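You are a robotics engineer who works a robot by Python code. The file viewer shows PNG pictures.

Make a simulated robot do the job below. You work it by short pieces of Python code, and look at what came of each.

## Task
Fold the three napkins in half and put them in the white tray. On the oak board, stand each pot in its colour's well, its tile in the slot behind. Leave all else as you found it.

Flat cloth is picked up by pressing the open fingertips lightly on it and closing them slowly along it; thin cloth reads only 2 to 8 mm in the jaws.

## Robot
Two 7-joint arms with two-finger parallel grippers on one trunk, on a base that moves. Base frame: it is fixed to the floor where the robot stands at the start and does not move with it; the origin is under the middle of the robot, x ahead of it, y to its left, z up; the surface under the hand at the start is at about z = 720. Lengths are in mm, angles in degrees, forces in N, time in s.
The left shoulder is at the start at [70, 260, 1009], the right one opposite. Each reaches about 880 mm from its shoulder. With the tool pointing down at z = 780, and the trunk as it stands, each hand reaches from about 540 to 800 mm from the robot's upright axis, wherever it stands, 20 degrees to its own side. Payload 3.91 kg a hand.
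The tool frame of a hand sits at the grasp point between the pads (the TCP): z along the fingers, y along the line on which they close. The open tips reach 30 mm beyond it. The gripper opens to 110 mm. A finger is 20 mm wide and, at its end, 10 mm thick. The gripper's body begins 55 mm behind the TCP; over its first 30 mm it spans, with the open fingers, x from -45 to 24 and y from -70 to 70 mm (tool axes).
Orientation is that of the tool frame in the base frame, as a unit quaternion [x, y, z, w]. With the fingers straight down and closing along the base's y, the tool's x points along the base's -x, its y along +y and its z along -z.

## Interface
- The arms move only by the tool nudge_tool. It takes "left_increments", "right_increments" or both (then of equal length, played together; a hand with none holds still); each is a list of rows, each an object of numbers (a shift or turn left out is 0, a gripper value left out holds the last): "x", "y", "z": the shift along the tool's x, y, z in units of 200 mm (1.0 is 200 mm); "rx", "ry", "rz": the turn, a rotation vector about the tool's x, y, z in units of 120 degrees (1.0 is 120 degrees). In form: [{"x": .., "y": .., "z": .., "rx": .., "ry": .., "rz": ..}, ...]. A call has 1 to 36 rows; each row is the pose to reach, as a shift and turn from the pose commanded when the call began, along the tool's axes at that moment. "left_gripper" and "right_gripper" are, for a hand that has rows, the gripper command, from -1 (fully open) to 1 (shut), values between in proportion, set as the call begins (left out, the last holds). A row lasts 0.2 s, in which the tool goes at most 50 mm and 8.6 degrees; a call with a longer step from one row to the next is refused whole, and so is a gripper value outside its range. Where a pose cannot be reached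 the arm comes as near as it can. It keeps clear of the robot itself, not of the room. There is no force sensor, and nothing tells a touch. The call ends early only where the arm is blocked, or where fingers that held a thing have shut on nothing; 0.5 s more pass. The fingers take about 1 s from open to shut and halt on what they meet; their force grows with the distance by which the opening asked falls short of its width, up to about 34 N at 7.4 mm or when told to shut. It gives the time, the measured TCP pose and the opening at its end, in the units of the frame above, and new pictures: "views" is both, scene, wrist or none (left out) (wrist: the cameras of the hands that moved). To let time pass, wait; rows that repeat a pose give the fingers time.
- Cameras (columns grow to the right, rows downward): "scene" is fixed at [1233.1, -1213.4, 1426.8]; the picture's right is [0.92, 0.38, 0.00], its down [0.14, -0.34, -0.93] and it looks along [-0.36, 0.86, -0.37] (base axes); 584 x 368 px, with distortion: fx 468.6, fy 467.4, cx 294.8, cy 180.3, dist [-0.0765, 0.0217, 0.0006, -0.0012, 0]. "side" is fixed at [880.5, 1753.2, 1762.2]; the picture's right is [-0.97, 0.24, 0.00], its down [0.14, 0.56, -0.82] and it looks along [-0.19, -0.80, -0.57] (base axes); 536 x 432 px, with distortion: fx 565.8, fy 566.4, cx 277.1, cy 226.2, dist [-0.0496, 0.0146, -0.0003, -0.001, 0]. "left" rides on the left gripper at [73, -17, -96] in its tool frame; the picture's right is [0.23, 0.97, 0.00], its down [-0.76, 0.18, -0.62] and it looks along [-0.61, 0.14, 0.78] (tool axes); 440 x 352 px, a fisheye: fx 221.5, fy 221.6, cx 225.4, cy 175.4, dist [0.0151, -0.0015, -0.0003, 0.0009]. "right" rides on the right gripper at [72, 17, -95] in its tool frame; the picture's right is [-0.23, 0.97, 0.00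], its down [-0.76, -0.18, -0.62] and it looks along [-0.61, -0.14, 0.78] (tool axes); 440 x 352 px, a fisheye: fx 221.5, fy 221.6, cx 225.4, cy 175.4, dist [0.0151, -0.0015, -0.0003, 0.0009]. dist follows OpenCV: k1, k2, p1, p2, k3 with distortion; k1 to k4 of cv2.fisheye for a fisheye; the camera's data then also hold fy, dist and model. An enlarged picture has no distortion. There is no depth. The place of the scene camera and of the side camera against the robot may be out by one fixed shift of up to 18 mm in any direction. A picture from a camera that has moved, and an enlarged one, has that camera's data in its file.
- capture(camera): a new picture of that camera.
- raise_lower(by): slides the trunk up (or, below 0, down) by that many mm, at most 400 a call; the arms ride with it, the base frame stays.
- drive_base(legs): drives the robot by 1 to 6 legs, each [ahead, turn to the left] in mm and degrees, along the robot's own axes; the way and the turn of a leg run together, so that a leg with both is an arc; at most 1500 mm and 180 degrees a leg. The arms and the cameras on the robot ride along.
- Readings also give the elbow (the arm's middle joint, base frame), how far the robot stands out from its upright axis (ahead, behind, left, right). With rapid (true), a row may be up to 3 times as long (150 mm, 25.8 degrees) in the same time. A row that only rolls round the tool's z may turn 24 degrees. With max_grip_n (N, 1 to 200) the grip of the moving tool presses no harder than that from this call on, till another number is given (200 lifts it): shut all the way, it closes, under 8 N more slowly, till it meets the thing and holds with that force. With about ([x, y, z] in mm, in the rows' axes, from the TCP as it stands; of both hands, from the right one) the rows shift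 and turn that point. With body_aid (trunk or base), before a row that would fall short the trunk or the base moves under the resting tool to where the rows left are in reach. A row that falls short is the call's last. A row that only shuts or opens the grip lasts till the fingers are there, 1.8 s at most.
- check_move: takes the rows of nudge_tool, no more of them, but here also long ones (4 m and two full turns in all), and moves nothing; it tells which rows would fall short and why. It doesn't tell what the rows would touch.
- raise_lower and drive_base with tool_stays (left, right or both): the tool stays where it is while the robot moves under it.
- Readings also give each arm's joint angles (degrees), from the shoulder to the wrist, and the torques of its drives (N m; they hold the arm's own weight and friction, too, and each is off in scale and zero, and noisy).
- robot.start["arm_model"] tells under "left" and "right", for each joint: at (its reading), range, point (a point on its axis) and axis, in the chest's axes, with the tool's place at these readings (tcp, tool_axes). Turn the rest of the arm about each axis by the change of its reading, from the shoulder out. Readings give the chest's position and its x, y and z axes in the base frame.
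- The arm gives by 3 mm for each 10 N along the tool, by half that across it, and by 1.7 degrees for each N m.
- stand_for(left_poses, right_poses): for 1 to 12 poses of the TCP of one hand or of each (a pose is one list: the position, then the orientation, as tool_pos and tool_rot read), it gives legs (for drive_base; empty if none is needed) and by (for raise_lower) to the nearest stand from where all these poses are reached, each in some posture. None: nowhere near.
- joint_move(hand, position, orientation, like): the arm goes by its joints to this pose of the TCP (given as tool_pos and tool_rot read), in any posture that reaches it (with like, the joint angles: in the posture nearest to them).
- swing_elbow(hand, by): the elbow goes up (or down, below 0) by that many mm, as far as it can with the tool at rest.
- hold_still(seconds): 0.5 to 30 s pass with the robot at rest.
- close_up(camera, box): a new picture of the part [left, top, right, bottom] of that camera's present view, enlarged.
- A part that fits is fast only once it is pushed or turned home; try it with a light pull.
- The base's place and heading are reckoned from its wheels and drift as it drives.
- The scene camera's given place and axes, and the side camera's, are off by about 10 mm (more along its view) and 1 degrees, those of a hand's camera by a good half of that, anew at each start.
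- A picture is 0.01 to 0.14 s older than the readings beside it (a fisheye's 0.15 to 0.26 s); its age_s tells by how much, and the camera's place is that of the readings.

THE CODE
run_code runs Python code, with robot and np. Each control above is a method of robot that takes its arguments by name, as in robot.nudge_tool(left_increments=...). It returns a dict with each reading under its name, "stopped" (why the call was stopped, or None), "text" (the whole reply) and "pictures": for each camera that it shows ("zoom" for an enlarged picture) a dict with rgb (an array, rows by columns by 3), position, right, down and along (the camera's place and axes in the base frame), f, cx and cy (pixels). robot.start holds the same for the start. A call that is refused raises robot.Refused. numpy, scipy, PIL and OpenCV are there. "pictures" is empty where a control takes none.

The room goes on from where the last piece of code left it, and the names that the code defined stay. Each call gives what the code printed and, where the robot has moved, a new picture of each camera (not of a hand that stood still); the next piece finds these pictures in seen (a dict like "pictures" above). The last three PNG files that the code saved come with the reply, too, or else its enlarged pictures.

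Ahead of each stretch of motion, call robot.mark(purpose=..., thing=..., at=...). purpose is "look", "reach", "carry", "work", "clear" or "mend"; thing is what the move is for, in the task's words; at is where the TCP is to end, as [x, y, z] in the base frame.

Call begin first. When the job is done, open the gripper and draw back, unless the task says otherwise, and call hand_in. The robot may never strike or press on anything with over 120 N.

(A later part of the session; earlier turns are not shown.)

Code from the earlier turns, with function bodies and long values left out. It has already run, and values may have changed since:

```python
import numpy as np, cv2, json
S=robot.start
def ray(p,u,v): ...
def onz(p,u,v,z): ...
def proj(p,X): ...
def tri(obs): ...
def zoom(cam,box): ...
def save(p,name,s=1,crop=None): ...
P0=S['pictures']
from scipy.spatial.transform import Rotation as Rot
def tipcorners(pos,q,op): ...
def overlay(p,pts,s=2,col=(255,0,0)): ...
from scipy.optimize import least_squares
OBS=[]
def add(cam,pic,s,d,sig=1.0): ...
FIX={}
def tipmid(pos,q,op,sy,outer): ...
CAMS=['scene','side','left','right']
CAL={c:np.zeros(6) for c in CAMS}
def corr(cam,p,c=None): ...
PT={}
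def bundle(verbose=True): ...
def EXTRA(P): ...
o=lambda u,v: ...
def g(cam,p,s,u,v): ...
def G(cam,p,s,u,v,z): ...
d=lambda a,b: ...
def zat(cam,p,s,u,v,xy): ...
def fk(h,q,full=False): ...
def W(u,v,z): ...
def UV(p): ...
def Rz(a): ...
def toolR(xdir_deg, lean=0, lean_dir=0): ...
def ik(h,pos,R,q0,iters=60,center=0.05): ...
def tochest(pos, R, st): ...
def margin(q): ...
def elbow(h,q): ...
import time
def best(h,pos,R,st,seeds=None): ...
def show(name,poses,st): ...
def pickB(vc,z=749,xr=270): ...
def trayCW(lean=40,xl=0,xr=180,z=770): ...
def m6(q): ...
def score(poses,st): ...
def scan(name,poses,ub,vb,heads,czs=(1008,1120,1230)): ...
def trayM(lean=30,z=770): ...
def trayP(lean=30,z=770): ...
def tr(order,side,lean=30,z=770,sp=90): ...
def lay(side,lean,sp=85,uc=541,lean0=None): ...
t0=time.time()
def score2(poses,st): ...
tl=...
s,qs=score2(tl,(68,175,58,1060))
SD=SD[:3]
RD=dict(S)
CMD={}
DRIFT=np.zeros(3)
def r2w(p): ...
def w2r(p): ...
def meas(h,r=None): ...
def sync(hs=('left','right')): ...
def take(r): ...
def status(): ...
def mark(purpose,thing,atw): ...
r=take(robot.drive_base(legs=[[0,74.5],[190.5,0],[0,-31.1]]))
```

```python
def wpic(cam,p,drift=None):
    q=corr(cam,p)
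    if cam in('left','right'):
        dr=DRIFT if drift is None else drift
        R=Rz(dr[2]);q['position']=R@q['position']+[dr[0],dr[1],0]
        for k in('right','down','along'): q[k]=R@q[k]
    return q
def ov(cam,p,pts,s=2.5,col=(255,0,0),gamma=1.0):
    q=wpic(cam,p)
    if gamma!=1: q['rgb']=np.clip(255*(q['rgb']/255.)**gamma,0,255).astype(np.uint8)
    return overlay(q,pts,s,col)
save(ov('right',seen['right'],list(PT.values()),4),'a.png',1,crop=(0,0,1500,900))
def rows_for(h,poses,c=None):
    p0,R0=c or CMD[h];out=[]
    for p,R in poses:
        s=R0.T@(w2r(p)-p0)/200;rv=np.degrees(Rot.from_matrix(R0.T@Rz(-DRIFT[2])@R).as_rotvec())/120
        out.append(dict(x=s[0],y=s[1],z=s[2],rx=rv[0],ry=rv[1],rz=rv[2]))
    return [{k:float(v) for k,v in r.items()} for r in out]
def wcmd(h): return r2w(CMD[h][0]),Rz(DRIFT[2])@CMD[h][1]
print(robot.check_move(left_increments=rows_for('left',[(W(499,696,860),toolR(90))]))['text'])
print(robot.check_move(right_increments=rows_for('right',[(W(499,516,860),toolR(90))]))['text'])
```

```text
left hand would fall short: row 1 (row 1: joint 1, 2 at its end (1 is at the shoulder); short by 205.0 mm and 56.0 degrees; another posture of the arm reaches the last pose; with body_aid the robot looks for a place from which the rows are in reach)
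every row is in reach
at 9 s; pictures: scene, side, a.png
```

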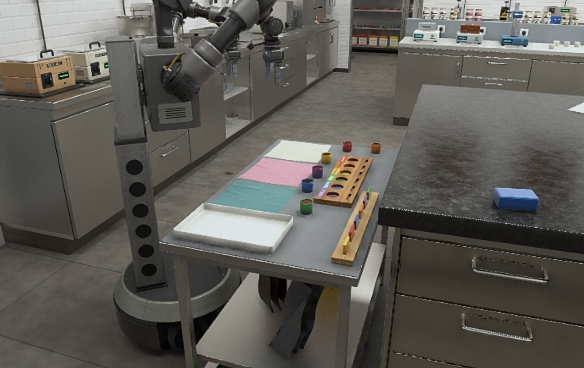

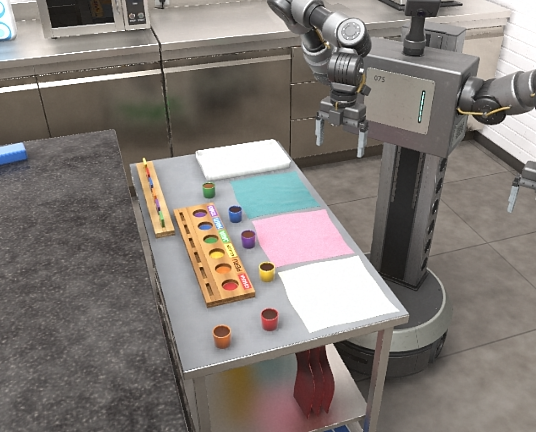

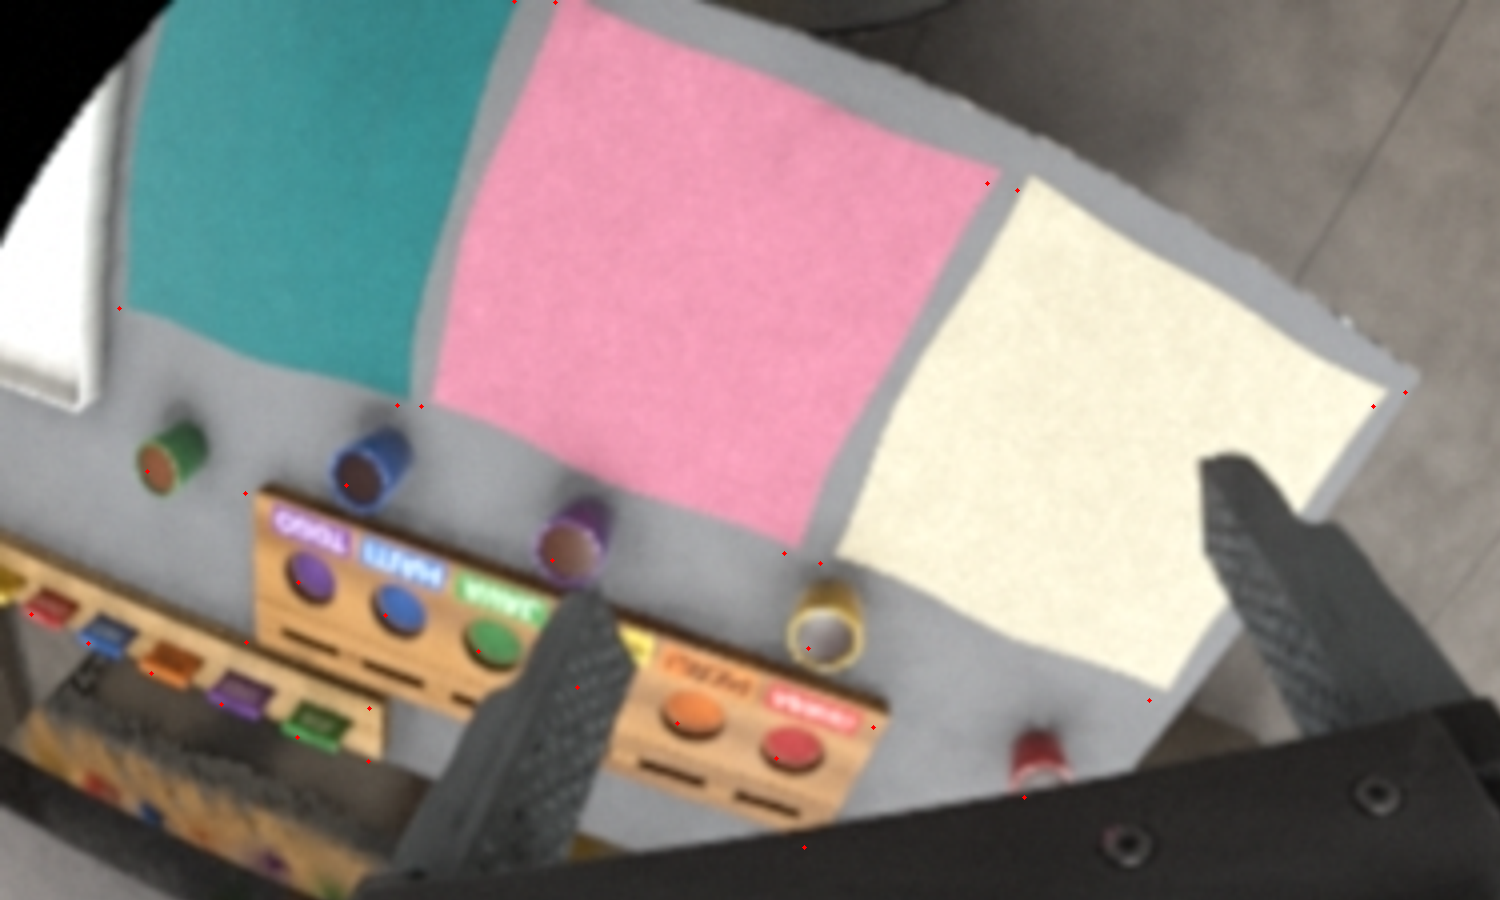

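```python
OBS=[o+(0,) for o in OBS];FIX={k:(v,0) for k,v in FIX.items()}
EP={0:np.zeros(3),1:np.zeros(3)};epoch=1
def add(cam,pic,s,d,sig=1.0,off=(0,0),ep=None):
    for k,(u,v) in d.items(): OBS.append((cam,pic,(u+off[0]+.5)/s-.5,(v+off[1]+.5)/s-.5,k,sig,epoch if ep is None else ep))
def apply_dr(dr,p):
    c,s=np.cos(np.radians(dr[2])),np.sin(np.radians(dr[2]))
    return np.array([c*p[0]-s*p[1]+dr[0],s*p[0]+c*p[1]+dr[1],p[2]])
def bundle(verbose=True):
    global DRIFT
    names=sorted({o[4] for o in OBS if o[4] not in FIX})
    eps=sorted({o[6] for o in OBS}-{0})
    x0=[CAL[c] for c in CAMS]+[EP[e] for e in eps];n0=24+3*len(eps)
    for n in names:
        if n not in PT:
            ob=[(wpic(o[0],o[1],EP[o[6]]),o[2],o[3]) for o in OBS if o[4]==n]
            PT[n]=tri(ob)[0] if len(ob)>1 else onz(*ob[0],739)
        x0.append(PT[n])
    x0=np.concatenate(x0)
    groups={}
    for o in OBS: groups.setdefault(id(o[1]),[]).append(o)
    def res(x,det=False):
        cal={c:x[6*i:6*i+6] for i,c in enumerate(CAMS)}
        ep={e:x[24+3*i:27+3*i] for i,e in enumerate(eps)};ep[0]=np.zeros(3)
        P={n:x[n0+3*i:n0+3+3*i] for i,n in enumerate(names)}
        for k,(v,e) in FIX.items():
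            if e in ep: P[k]=apply_dr(ep[e],v)
        r=[];dd=[]
        for gq in groups.values():
            cam=gq[0][0];q=corr(cam,gq[0][1],cal[cam])
            if cam in('left','right'):
                dr=ep[gq[0][6]];q['position']=apply_dr(dr,q['position'])
                for k in('right','down','along'): q[k]=apply_dr([0,0,dr[2]],q[k])
            uv=proj(q,[P[o[4]] for o in gq])
            e=uv-np.array([[o[2],o[3]] for o in gq])
            r+=list((e/np.array([[o[5]] for o in gq])).ravel())
            if det: dd+=[(cam,o[6],o[4],ee.round(1)) for o,ee in zip(gq,e)]
        for c in CAMS:
            s=(1.0,14) if c in('scene','side') else (0.6,7)
            r+=list(cal[c][:3]/s[0])+list(cal[c][3:]/s[1])
        for e in eps: r+=list(ep[e]/[60,60,5])
        r+=EXTRA(P)
        return dd if det else np.array(r)
    sol=least_squares(res,x0,loss='soft_l1',f_scale=2.0,x_scale='jac',max_nfev=25)
    x=sol.x
    for i,c in enumerate(CAMS): CAL[c]=x[6*i:6*i+6]
    for i,e in enumerate(eps): EP[e]=x[24+3*i:27+3*i]
    for i,n in enumerate(names): PT[n]=x[n0+3*i:n0+3+3*i]
    DRIFT=EP[epoch].copy()
    if verbose:
        for c in CAMS: print(c,[round(float(a),2) for a in CAL[c]])
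        print({e:[round(float(a),2) for a in v] for e,v in EP.items()})
        print('cost',round(sol.cost,1),[d for d in res(x,True) if np.abs(d[3]).max()>1.2])
P1=dict(seen)
```

```text
at 9 s; pictures: none, as the robot has not moved
```

```python
P1r=robot.capture(camera='right')['pictures']['right']
add('right',P1r,4,dict(tFR=(127,307),tFL=(410,398),pFR=(434,399),pFL=(800,545),cFR=(836,554),pNL=(1001,173),cNR=(1030,176),cNL=(1387,391),cFL=(1167,689),TNL=(1419,373),potG=(158,467),potB=(359,479),potP=(569,553),potY=(825,638),wP=(311,577),wB=(399,610),wO=(693,714),wR=(791,749),bNL=(890,713)),0.5)
bundle()
def tips(h,r=None,drift=None):
    r=r or RD;dr=DRIFT if drift is None else drift
    return np.array([apply_dr(dr,v) for v in tipcorners(r[h+'_tool_pos'],r[h+'_tool_rot'],r[h+'_opening']).values()])
def zoomat(cam,X,mag=6):
    u,v=proj(corr(cam,P0[cam]),X)[0];H_,W_=P0[cam]['rgb'].shape[:2];w=W_/mag/2;hh=H_/mag/2
    u=np.clip(u,w,W_-w);v=np.clip(v,hh,H_-hh)
    return zoom(cam,[int(u-w),int(v-hh),int(u+w),int(v+hh)])
T=tips('right')
z1=zoomat('side',T.mean(0));z2=zoomat('scene',T.mean(0))
save(ov('side',z1,T,2),'a.png');save(ov('scene',z2,T,2),'b.png')
```

```text
scene [-1.06, -0.58, -0.18, -9.18, 8.3, -4.99]
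side [-0.02, -0.18, -0.18, 10.69, 2.9, 18.94]
left [0.26, -0.28, -0.47, -0.66, 1.24, -1.41]
right [0.48, -0.79, -0.04, 2.4, 5.89, -13.74]
{0: [0.0, 0.0, 0.0], 1: [1.37, 2.93, -0.86]}
cost 36.3 []
at 9 s; pictures: a.png, b.png
```

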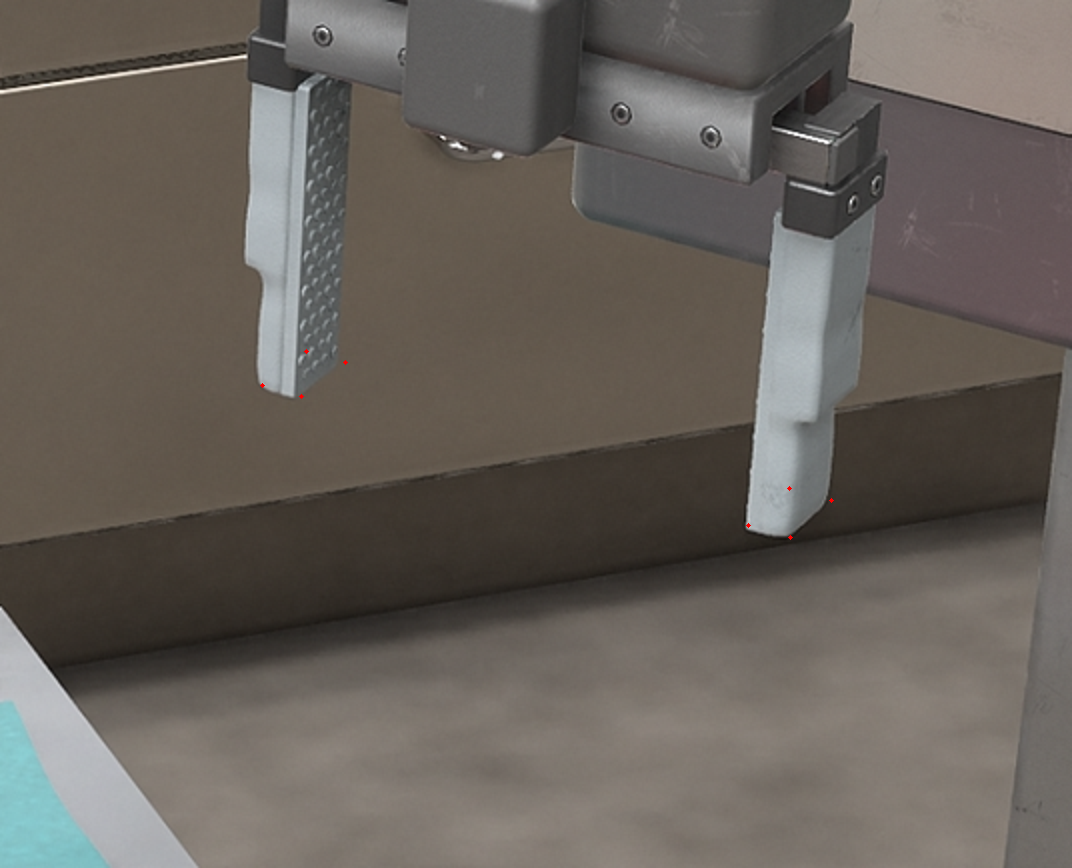

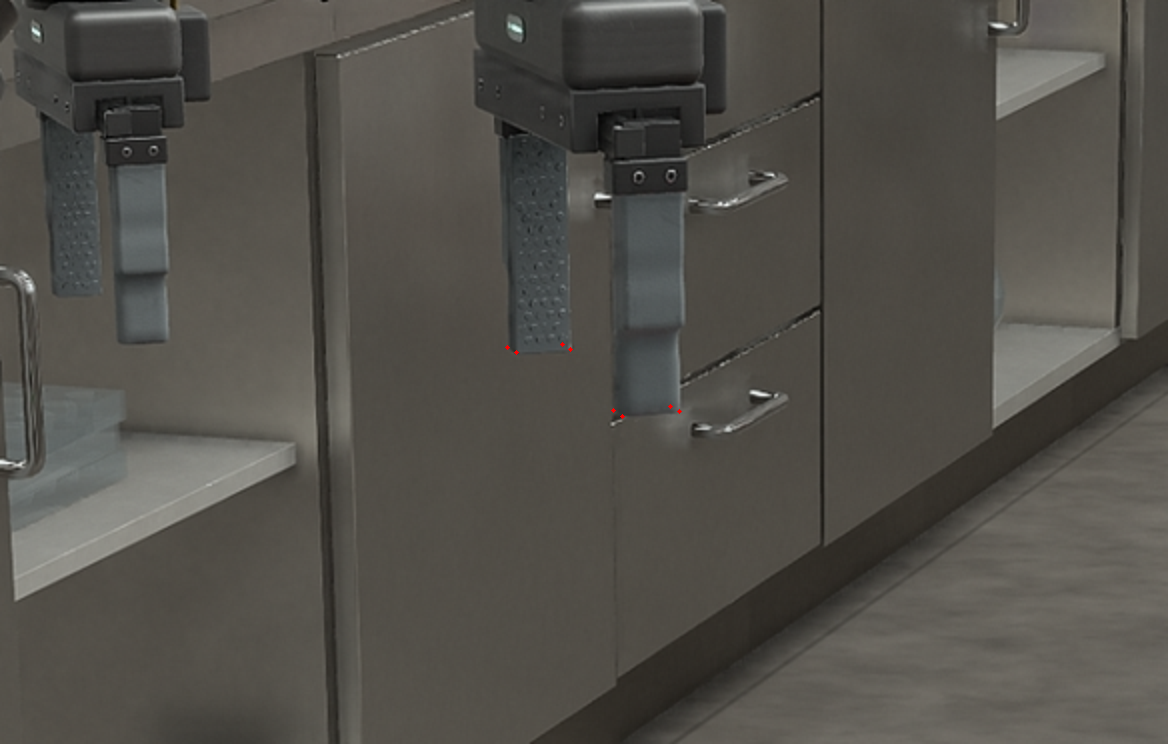

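```python
def stand():
    c=r2w(RD['chest position']);a=np.array(RD['chest axes'][0]);uv=UV(c)
    return (uv[0],uv[1],np.degrees(np.arctan2(a[1],a[0]))+DRIFT[2]-5.4,c[2])
def gcmd(op): return float(np.clip(1-2*op/110,-1,1))
def seg(a,b,n,ease=True):
    (p0,R0),(p1,R1)=a,b;rv=Rot.from_matrix(R0.T@R1).as_rotvec();out=[]
    for i in range(1,n+1):
        s=i/n
        if ease and n>3: s=0.6*s+0.4*(3*s*s-2*s**3)
        out.append((p0+(p1-p0)*s,R0@Rot.from_rotvec(rv*s).as_matrix()))
    return out
def nrows(a,b,mm=38,deg=6.9):
    return int(max(1,np.ceil(np.linalg.norm(a[0]-b[0])/mm),np.ceil(np.degrees(Rot.from_matrix(a[1].T@b[1]).magnitude())/deg)))
def play(left=None,right=None,lg=None,rg=None,check=True,**kw):
    ps={h:v for h,v in(('left',left),('right',right)) if v is not None}
    n=len(next(iter(ps.values())));r=None
    for i in range(0,n,36):
        a={h+'_increments':rows_for(h,v[i:i+36]) for h,v in ps.items()}
        if check:
            t=robot.check_move(**a)['text']
            if 'every row is in reach' not in t or 'fall short' in t: raise RuntimeError(t)
        if i==0:
            if lg is not None: a['left_gripper']=gcmd(lg)
            if rg is not None: a['right_gripper']=gcmd(rg)
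        r=take(robot.nudge_tool(**a,**kw))
        if r['stopped']:
            print('STOPPED',r['stopped']);sync(tuple(ps));raise RuntimeError(r['text'])
        for h,v in ps.items():
            p,R=v[min(i+36,n)-1];CMD[h]=(w2r(p),Rz(-DRIFT[2])@R)
    return r
def quat(R): return [float(x) for x in Rot.from_matrix(Rz(-DRIFT[2])@R).as_quat()]
print(stand())
for h,v in(('left',696),('right',516)):
    for z in (880,749): print(h,best(h,W(499,v,z),toolR(90),stand(),SD))
print([UV(PT['c'+k]) for k in ('NL','NR','FL','FR')])
ql,_=best('left',W(499,696,880),toolR(90),stand(),SD)
mark('reach','cream napkin',W(499,696,749))
r=take(robot.joint_move(hand='left',position=[float(x) for x in w2r(W(499,696,880))],orientation=quat(toolR(90)),like=[float(x) for x in ql]))
CMD['left']=(w2r(W(499,696,880)),Rz(-DRIFT[2])@toolR(90));status()
a=wcmd('right');b=(W(499,516,790),toolR(90));n=nrows(a,b)
Lp=seg(wcmd('left'),(W(499,696,790),toolR(90)),n);Rp=seg(a,b,n)
print(n,robot.check_move(left_increments=rows_for('left',Lp),right_increments=rows_for('right',Rp))['text'])
```

```text
(np.float64(66.84436052169058), np.float64(180.84204242770522), np.float64(38.02374674148311), np.float64(1128.7))
left (array([ 101.8,    2.7, -121.8,   53.2,  -71.2,   27.9,   13.8]), np.float64(602.8305737815873))
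left (array([  85. ,   -0.5, -116.4,   37.5,  -69.2,   17.4,    4.4]), np.float64(629.2416870216385))
right (array([ 105.8,   -4.4, -115.7,   78.5,  -66.6,   20.7,  -58.4]), np.float64(545.2864185016655))
right (array([  87.7,   -5.5, -113.7,   67.7,  -67.3,    6.6,  -67. ]), np.float64(574.3497873268287))
[array([373.6, 731.9, 720.6]), array([374. , 483.4, 721.3]), array([624.7, 727.9, 720.3]), array([624.8, 480.1, 720.2])]
t 14.2 stopped None base [48.5, 184.9, 44.1] chest [45.9, 184.1, 1128.8]
  left uv [498.9 696.7 879.9] err [-0.2  0.7 -0.1] 0.13 open 110.0 q [101.5, 3.0, -120.9, 53.1, -71.9, 27.0, 13.4]
  right uv [ 439.9  444.4 1091.9] err [ 0.5 -0.1 -0.1] 0.0 open 110.0 q [135.5, 2.7, -110.0, 98.9, -64.8, 42.1, -172.3]
19 every row is in reach
at 14 s; pictures: scene, left, side
```

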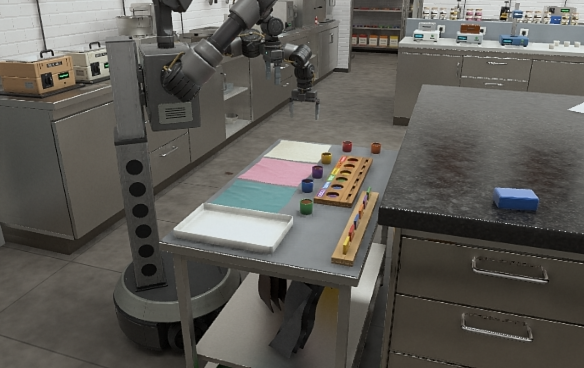

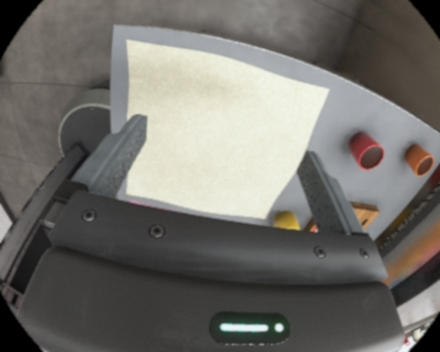

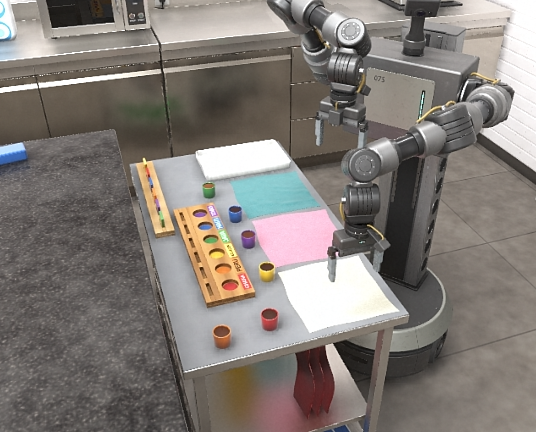

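```python
P1l=robot.capture(camera='left')['pictures']['left']
save(ov('left',P1l,[PT[k] for k in ('cNL','cFL','cNR','cFR','TNL','potR','potO','bNL')],4),'a.png',1,crop=(300,50,1760,950))
a=wcmd('right');b=(W(499.3,516,768),toolR(90));n=nrows(a,b)
Lp=seg(wcmd('left'),(W(499.3,696,768),toolR(90)),n);Rp=seg(a,b,n)
mark('reach','cream napkin',W(499,606,749))
play(Lp,Rp,50,50);status()
T=np.vstack([tips('left'),tips('right')])
z1=zoomat('side',T.mean(0),4);z2=zoomat('scene',T.mean(0),5)
save(ov('side',z1,T,2),'b.png');save(ov('scene',z2,T,2),'c.png')
```

```text
t 18.5 stopped None base [48.5, 184.9, 44.1] chest [45.8, 184.1, 1125.6]
  left uv [499.3 696.5 767.8] err [-0.   0.5 -0.2] 0.17 open 50.6 q [90.9, 0.5, -126.2, 47.0, -62.5, 24.3, 14.3]
  right uv [500.2 516.  767.9] err [ 0.9  0.1 -0.1] 0.27 open 49.5 q [90.6, -5.1, -113.7, 69.9, -67.8, 8.7, -65.5]
at 19 s; pictures: scene, right, left, side, a.png, b.png, c.png
```

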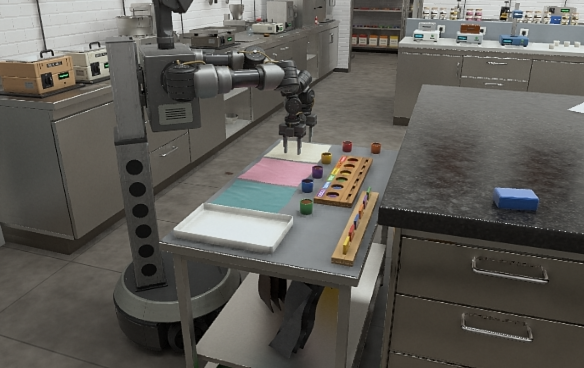

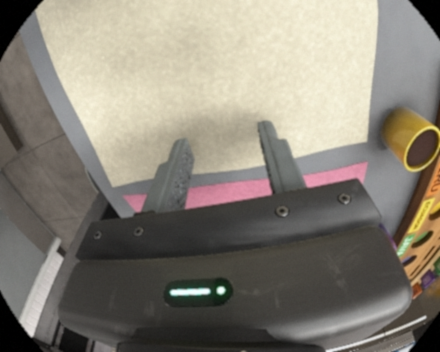

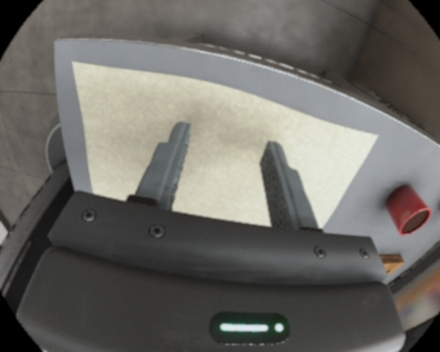

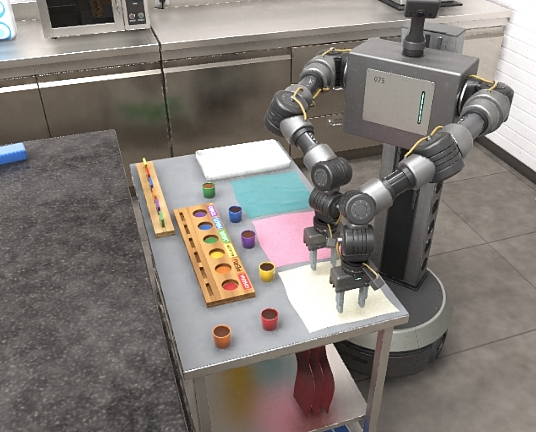

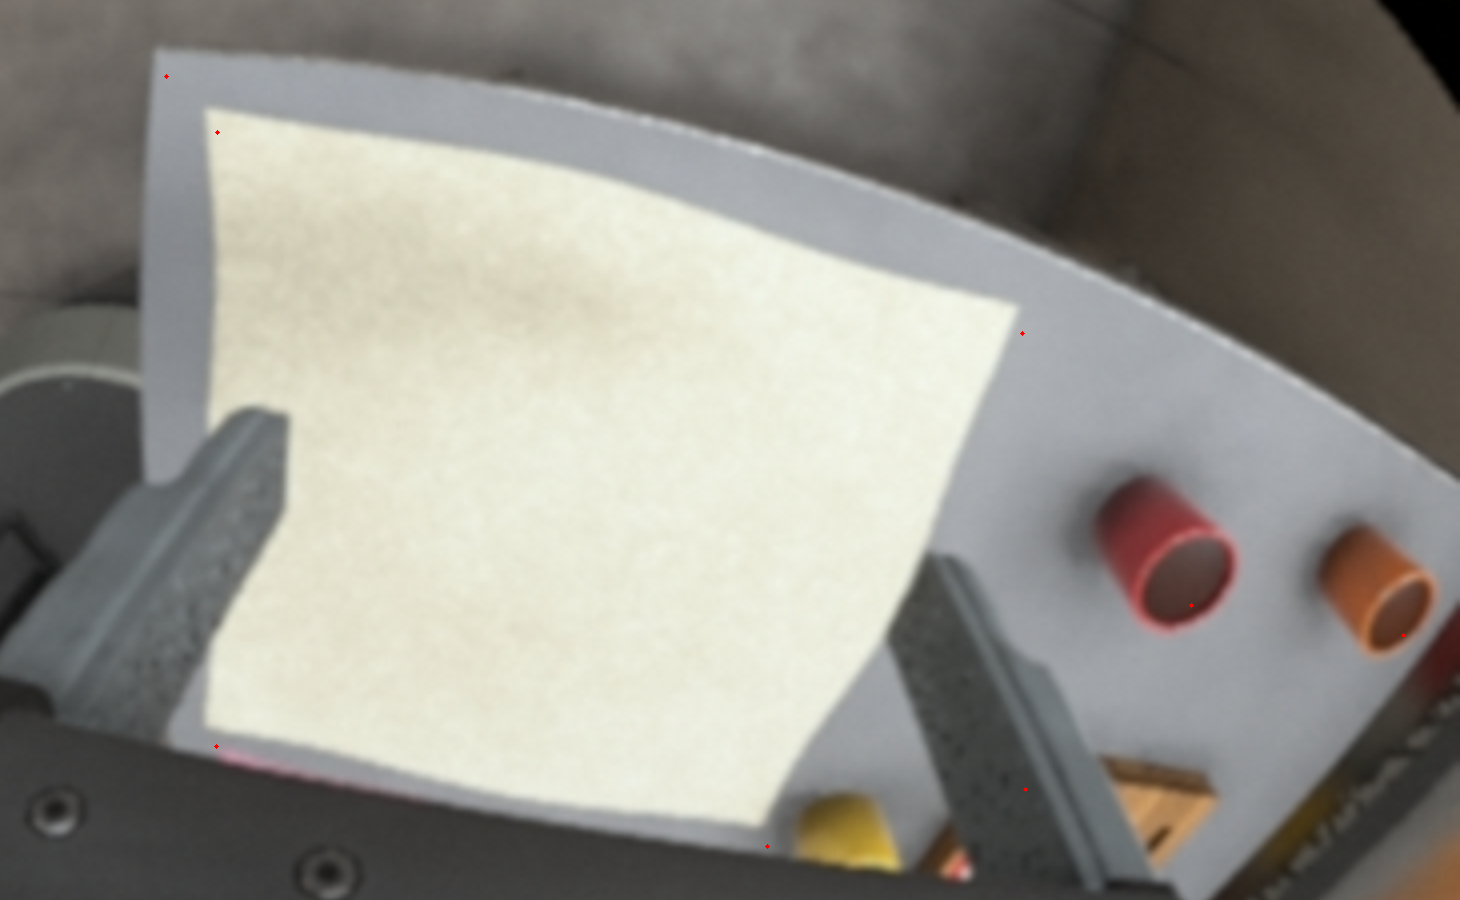

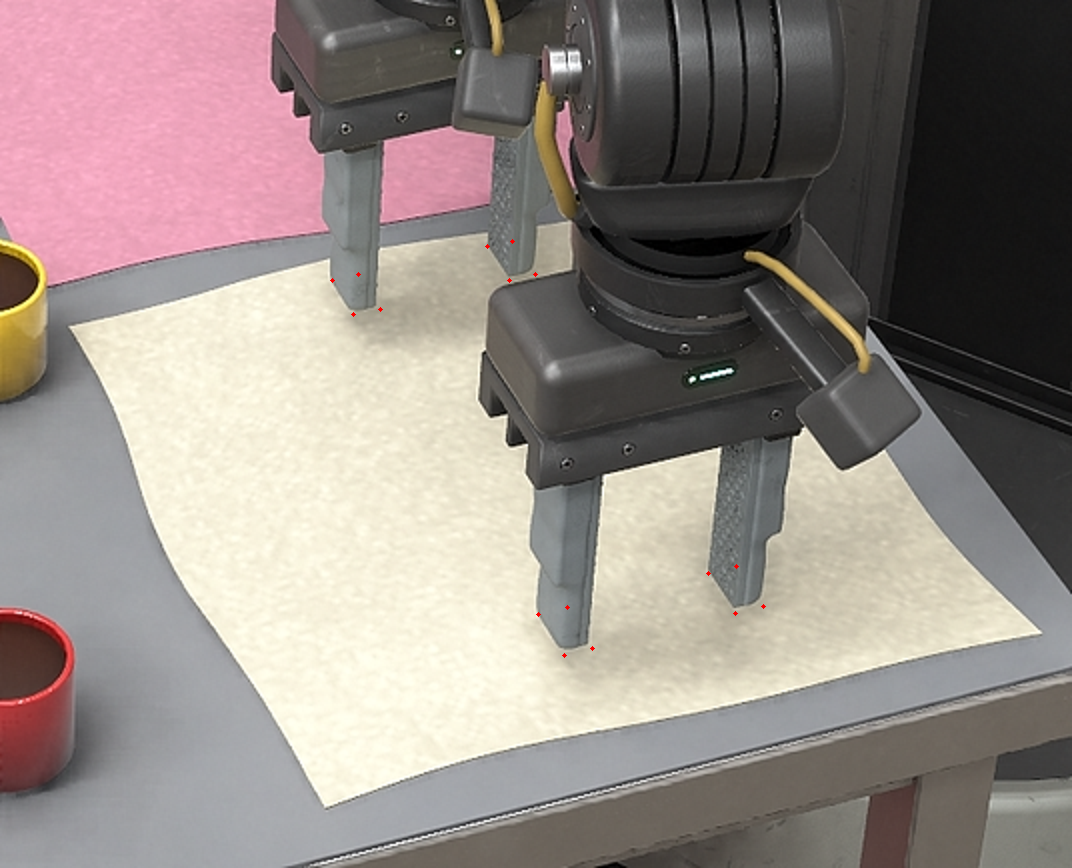

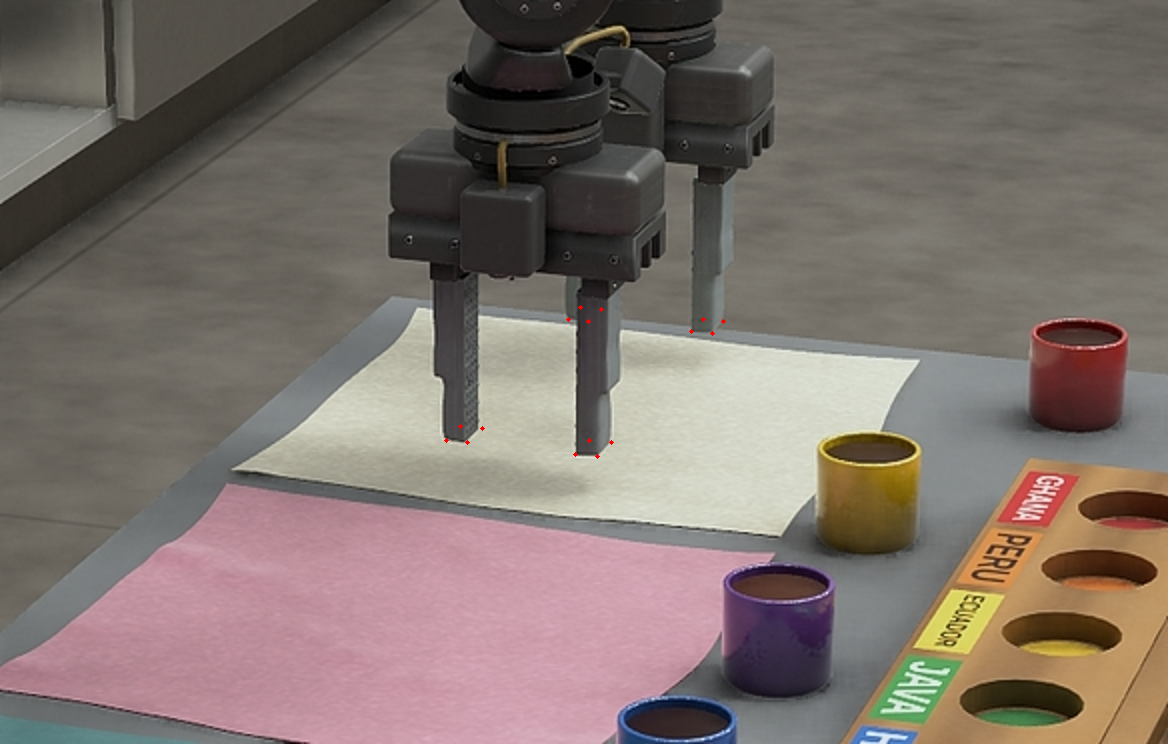

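```python
add('left',P1l,4,dict(TNL=(156,48),cNL=(205,107),cFL=(1020,307),cNR=(207,727),cFR=(760,828),potR=(1185,579),potO=(1400,610)),0.5,off=(300,50))
def fixtip(name,h,x,y,z=30,r=None):
    p,R=meas(h,r);FIX[name]=(p+R@np.array([x,y,z]),epoch)
for h in('left','right'):
    w=RD[h+'_opening']/2+4.5
    for sy in(1,-1):
        for sx in(1,-1): fixtip(f'{h}1_{sy}_{sx}',h,9.3*sx,w*sy)
add('side',z1,2,{'left1_1_1':(572,649),'left1_-1_1':(745,606),'right1_1_1':(362,310),'right1_-1_1':(519,275)},0.8)
add('scene',z2,2,{'right1_-1_-1':(457,441),'right1_1_-1':(588,456),'left1_1_-1':(704,331)},0.8)
P2l=robot.capture(camera='left')['pictures']['left'];P2r=robot.capture(camera='right')['pictures']['right']
bundle()
ks=('cNL','cFL','cNR','cFR','TNL','potR','potO','potY','pNL','pFL')
save(ov('left',P2l,[PT[k] for k in ks]+list(tips('left')),3),'a.png',1,crop=(0,0,1320,750))
save(ov('right',P2r,[PT[k] for k in ks]+list(tips('right')),3),'b.png',1,crop=(0,0,1320,750))
print([UV(PT['c'+k]) for k in ('NL','NR','FL','FR')],PT['TNL'],PT['TNR'])
```

```text
scene [-1.15, -0.43, -0.43, -12.33, 4.95, -6.56]
side [-0.07, -0.24, -0.02, 11.62, 1.98, 15.93]
left [-0.91, 0.34, -0.15, -2.55, -1.41, -2.31]
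right [0.3, -0.46, 0.01, 1.59, 5.65, -14.98]
{0: [0.0, 0.0, 0.0], 1: [2.11, 3.9, -1.05]}
cost 112.0 [('scene', 0, 'left0_1_0', array([-1.7, -0.1])), ('side', 0, 'left0_1_1', array([ 0.4, -1.4])), ('side', 0, 'right0_1_1', array([ 0.4, -1.4])), ('side', 0, 'potO', array([0.3, 1.3])), ('side', 0, 'tNL', array([-0.2,  1.5])), ('scene', 0, 'cNL', array([ 1.6, -1.3])), ('scene', 0, 'pNR', array([ 1.4, -0.3])), ('left', 0, 'tNL', array([-2.5, -0.8])), ('left', 0, 'pNR', array([-1.6, -0.7])), ('left', 0, 'cFR', array([-0.3, -1.4])), ('left', 0, 'leftc_1_-1', array([-1.4, -1. ])), ('right', 0, 'rightc_1_1', array([-1.5, -0.1])), ('right', 0, 'rightc_1_-1', array([-1.5,  0.1])), ('left', 1, 'TNL', array([-0.1,  1.3])), ('left', 1, 'cNR', array([0.7, 1.5])), ('left', 1, 'potR', array([0.5, 1.7])), ('left', 1, 'potO', array([-0. ,  1.4])), ('side', 1, 'left1_1_1', array([-0.5, -1.3])), ('side', 1, 'left1_-1_1', array([-3. , -0.5])), ('side', 1, 'right1_1_1', array([-0.2, -1.3])), ('side', 1, 'right1_-1_1', array([-2.3, -0.7])), ('scene', 1, 'left1_1_-1', array([-0.8,  1.4]))]
[array([375.8, 735.7, 721.7]), array([375.6, 485.4, 721. ]), array([626.7, 731.1, 721.4]), array([626.7, 482.2, 721.4])] [283.6 781.9 717.7] [ 381.9 -271.3  718.1]
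at 19 s; pictures: a.png, b.png
```

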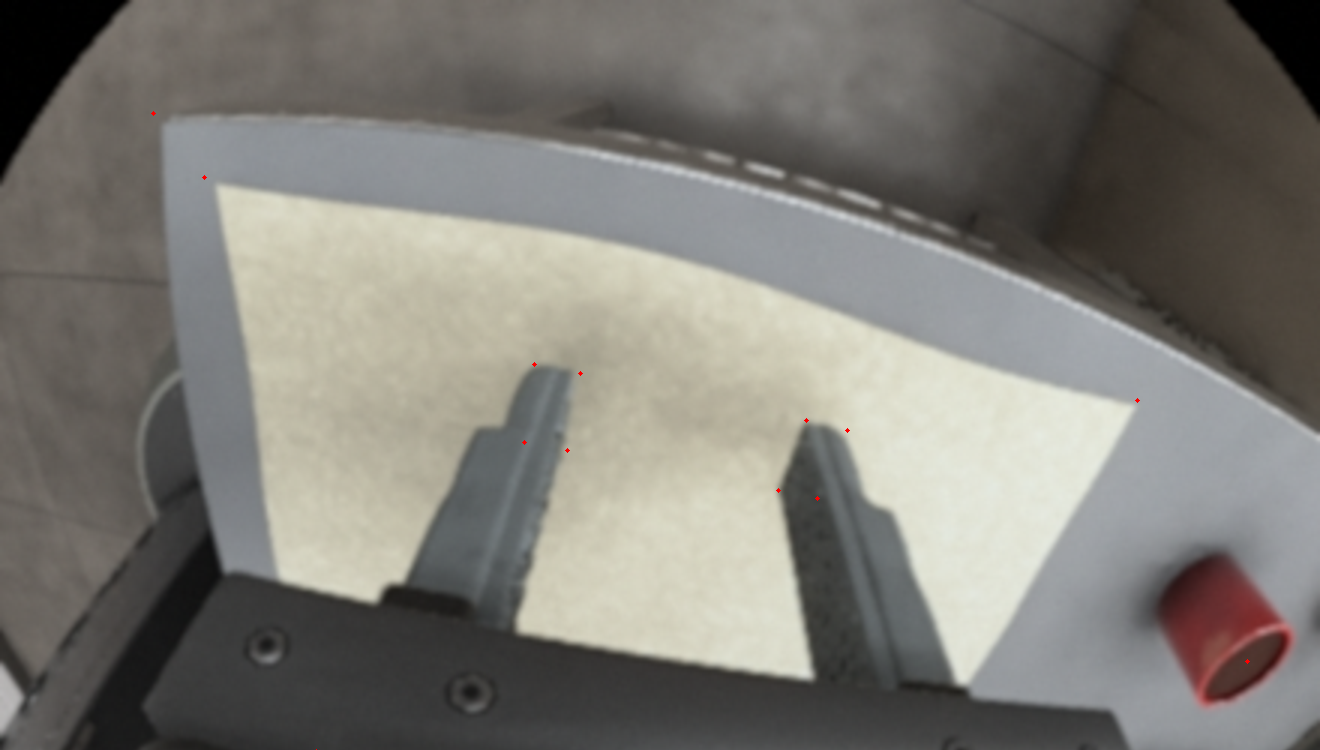

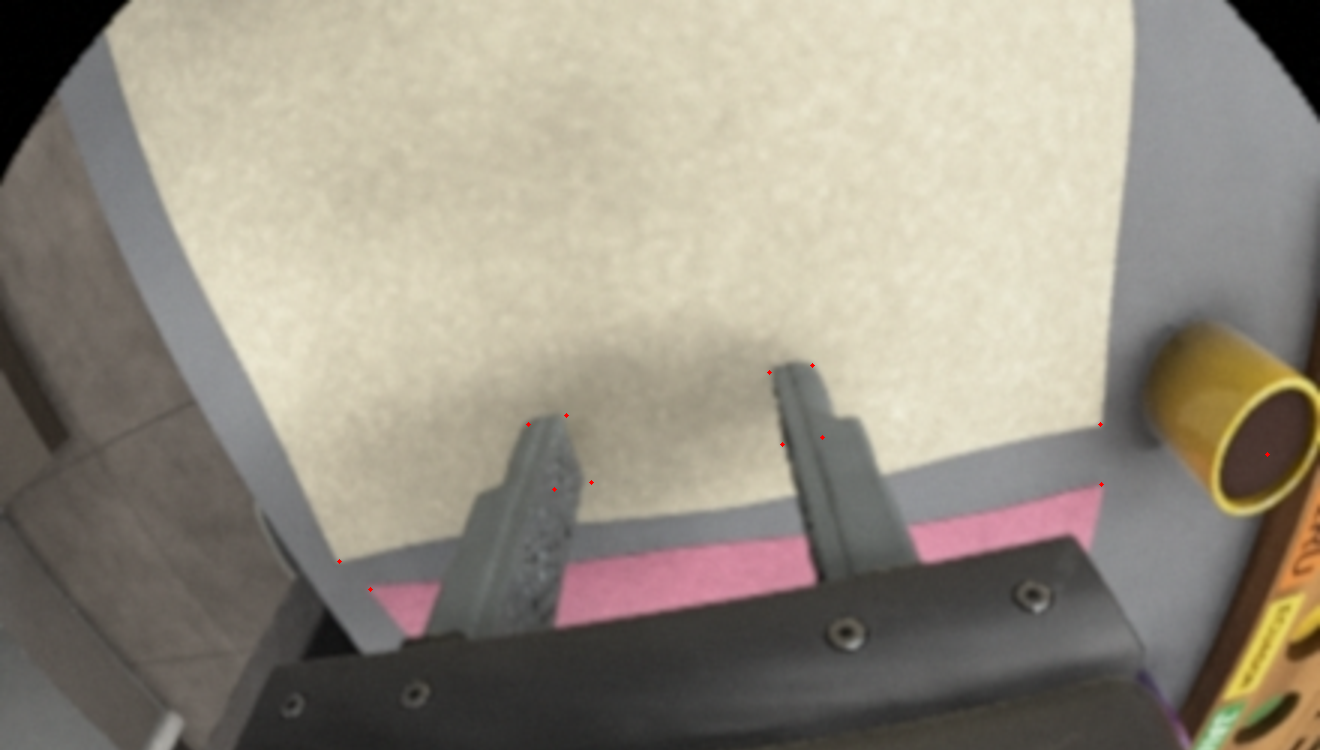

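```python
OBS=[o for o in OBS if o[1] is not P1l]
for h in('left','right'):
    p,R=meas(h,S)
    for sy in(1,-1):
        for sx in(1,-1):
            FIX[f'{h}c_{sy}_{sx}']=(p+R@np.array([9.3*sx,55.7*sy,30]),0)
            fixtip(f'{h}c1_{sy}_{sx}',h,9.3*sx,(RD[h+'_opening']/2+0.7)*sy)
            fixtip(f'{h}1_{sy}_{sx}',h,9.3*sx,(RD[h+'_opening']/2+5.3)*sy)
add('left',P2l,3,{'TNL':(162,119),'cNL':(215,184),'cFL':(1136,405),'potR':(1247,665),'leftc1_-1_1':(573,371),'leftc1_1_1':(807,424),'leftc1_1_-1':(781,489)},0.5)
add('right',P2r,3,{'cNR':(340,562),'cFR':(1104,426),'pFL':(1103,485),'pNL':(367,585),'potY':(1267,447),'rightc1_-1_1':(561,415),'rightc1_-1_-1':(583,477),'rightc1_1_1':(773,367)},0.5)
bundle()
print([UV(PT['c'+k]) for k in ('NL','NR','FL','FR')],PT['TNL'],PT['TNR']);status()
```

```text
scene [-1.08, -0.59, -0.22, -8.81, 7.59, -6.01]
side [-0.04, -0.18, -0.19, 10.6, 2.69, 17.47]
left [0.06, -0.18, -0.39, -0.91, 1.29, -2.67]
right [0.5, -0.6, -0.02, 2.21, 6.76, -14.08]
{0: [0.0, 0.0, 0.0], 1: [1.61, 2.27, -0.92]}
cost 61.7 [('scene', 0, 'cNL', array([ 1.3, -0.5])), ('right', 1, 'rightc1_1_1', array([-0.2,  1.4]))]
[array([374. , 733.2, 720.9]), array([374.2, 483.8, 721.4]), array([625.1, 729.4, 720.7]), array([625.8, 480.6, 721.2])] [281.6 779.4 717.6] [ 381.4 -271.8  718.3]
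t 18.5 stopped None base [48.5, 184.9, 44.1] chest [45.8, 184.1, 1125.6]
  left uv [500.2 695.3 767.8] err [-0.   0.5 -0.2] 0.17 open 50.6 q [90.9, 0.5, -126.2, 47.0, -62.5, 24.3, 14.3]
  right uv [500.9 514.8 767.9] err [ 0.9  0.1 -0.1] 0.27 open 49.5 q [90.6, -5.1, -113.7, 69.9, -67.8, 8.7, -65.5]
at 19 s; pictures: none, as the robot has not moved
```

```python
def both(bl,br,n=None,**kw):
    al,ar=wcmd('left'),wcmd('right')
    n=n or max(nrows(al,bl),nrows(ar,br))
    return play(seg(al,bl,n),seg(ar,br,n),**kw)
t0q=(RD['left_joint torques'],RD['right_joint torques'])
both((W(499.6,696,748.3),toolR(90)),(W(499.3,516,748.3),toolR(90)),4);status()
print(t0q,RD['left_joint torques'],RD['right_joint torques'])
def look(X,m1=4,m2=5,s=2):
    a=zoomat('side',X,m1);b=zoomat('scene',X,m2);save(a,'a.png',s);save(b,'b.png',s);return a,b
z1,z2=look(W(499,606,750))
```

```text
t 19.8 stopped None base [48.5, 184.9, 44.1] chest [45.3, 182.9, 1125.9]
  left uv [499.8 695.9 751.1] err [ 0.2 -0.   2.8] 0.26 open 50.6 q [88.8, -0.4, -127.2, 44.3, -61.3, 24.5, 13.5]
  right uv [500.  515.3 751.3] err [ 0.8 -0.6  3. ] 0.16 open 49.5 q [88.8, -5.8, -114.8, 68.0, -66.6, 7.8, -66.3]
([25.17, -0.35, 3.76, -2.77, -0.07, -0.03, 0.01], [22.07, 0.79, 5.61, -0.51, -0.01, -0.17, 0.12]) [21.71, -0.23, 3.46, -2.24, -0.05, -0.03, 0.06] [19.65, 0.7, 4.67, -0.12, -0.03, 0.07, 0.19]
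at 20 s; pictures: scene, right, left, side, a.png, b.png
```

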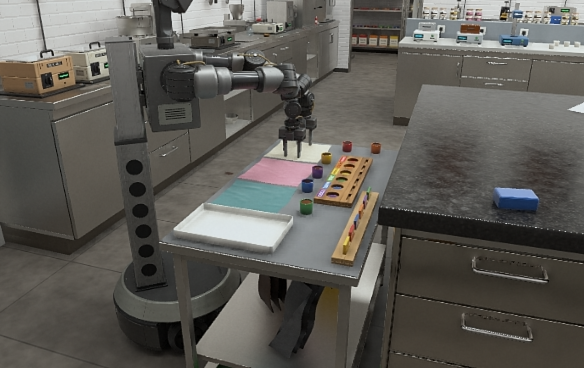

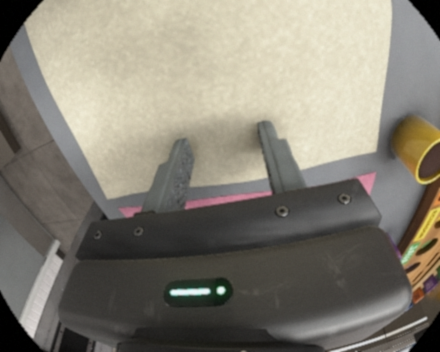

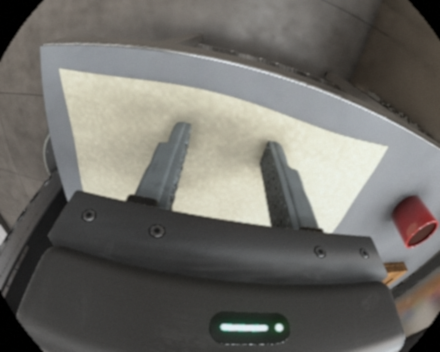

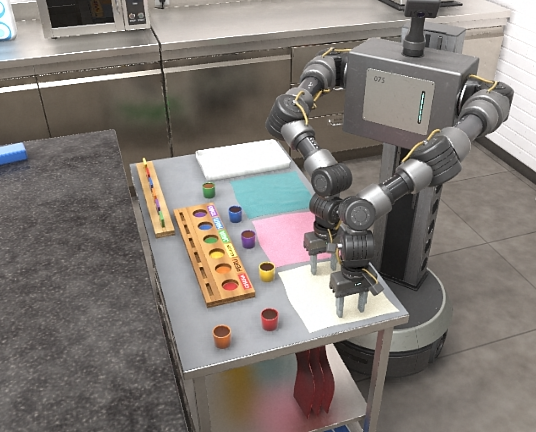

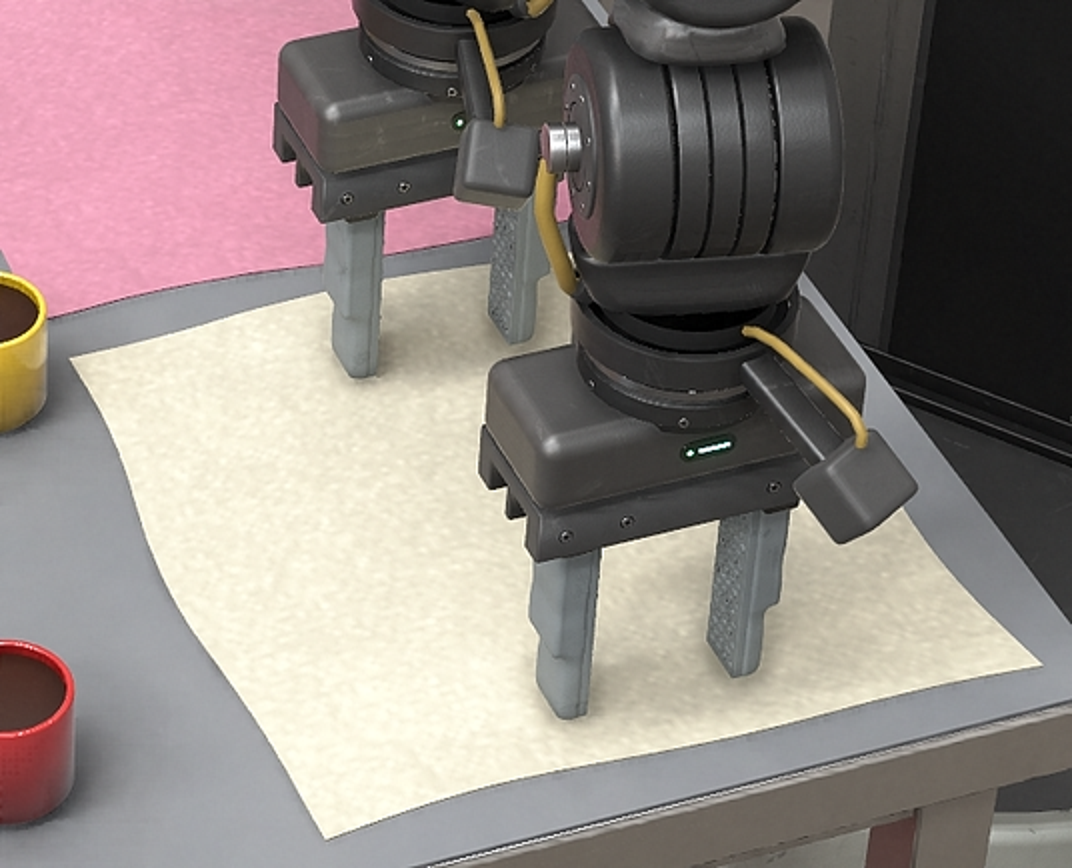

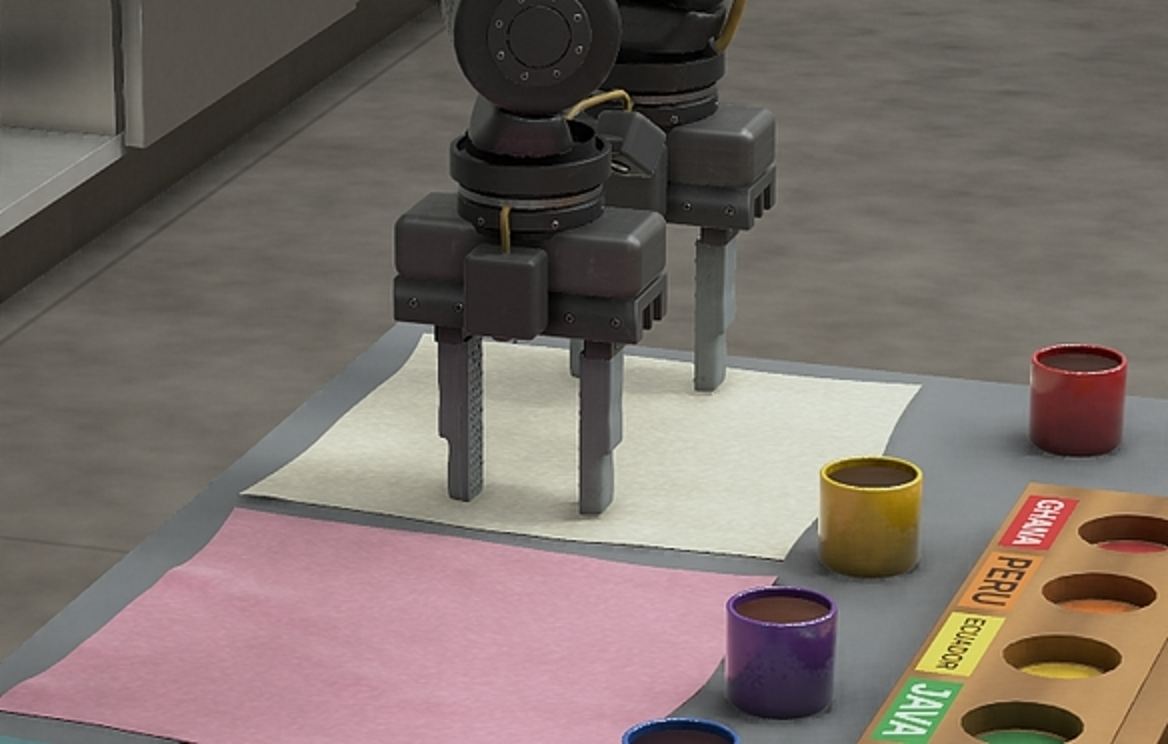

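```python
def hold(n=1,**kw): return play([wcmd('left')]*n,[wcmd('right')]*n,check=False,**kw)
mark('work','cream napkin',W(499,606,749))
for op in (34,18,0):
    hold(1,lg=op,rg=op);print(RD['t'],RD['left_opening'],RD['right_opening'])
status()
z1,z2=look(W(499,606,750))
```

```text
21.2 32.8 32.8
22.0 18.3 18.0
27.2 2.0 2.0
t 27.2 stopped None base [48.5, 184.9, 44.1] chest [44.9, 183.0, 1125.6]
  left uv [498.6 696.  751.1] err [-1.  -0.1  2.8] 0.45 open 2.0 q [88.8, -0.3, -127.0, 44.5, -61.5, 24.3, 13.7]
  right uv [499.7 515.8 751.3] err [ 0.4 -0.2  3. ] 0.39 open 2.0 q [88.8, -5.6, -114.6, 68.5, -66.4, 7.3, -66.0]
at 27 s; pictures: scene, right, left, side, a.png, b.png
```

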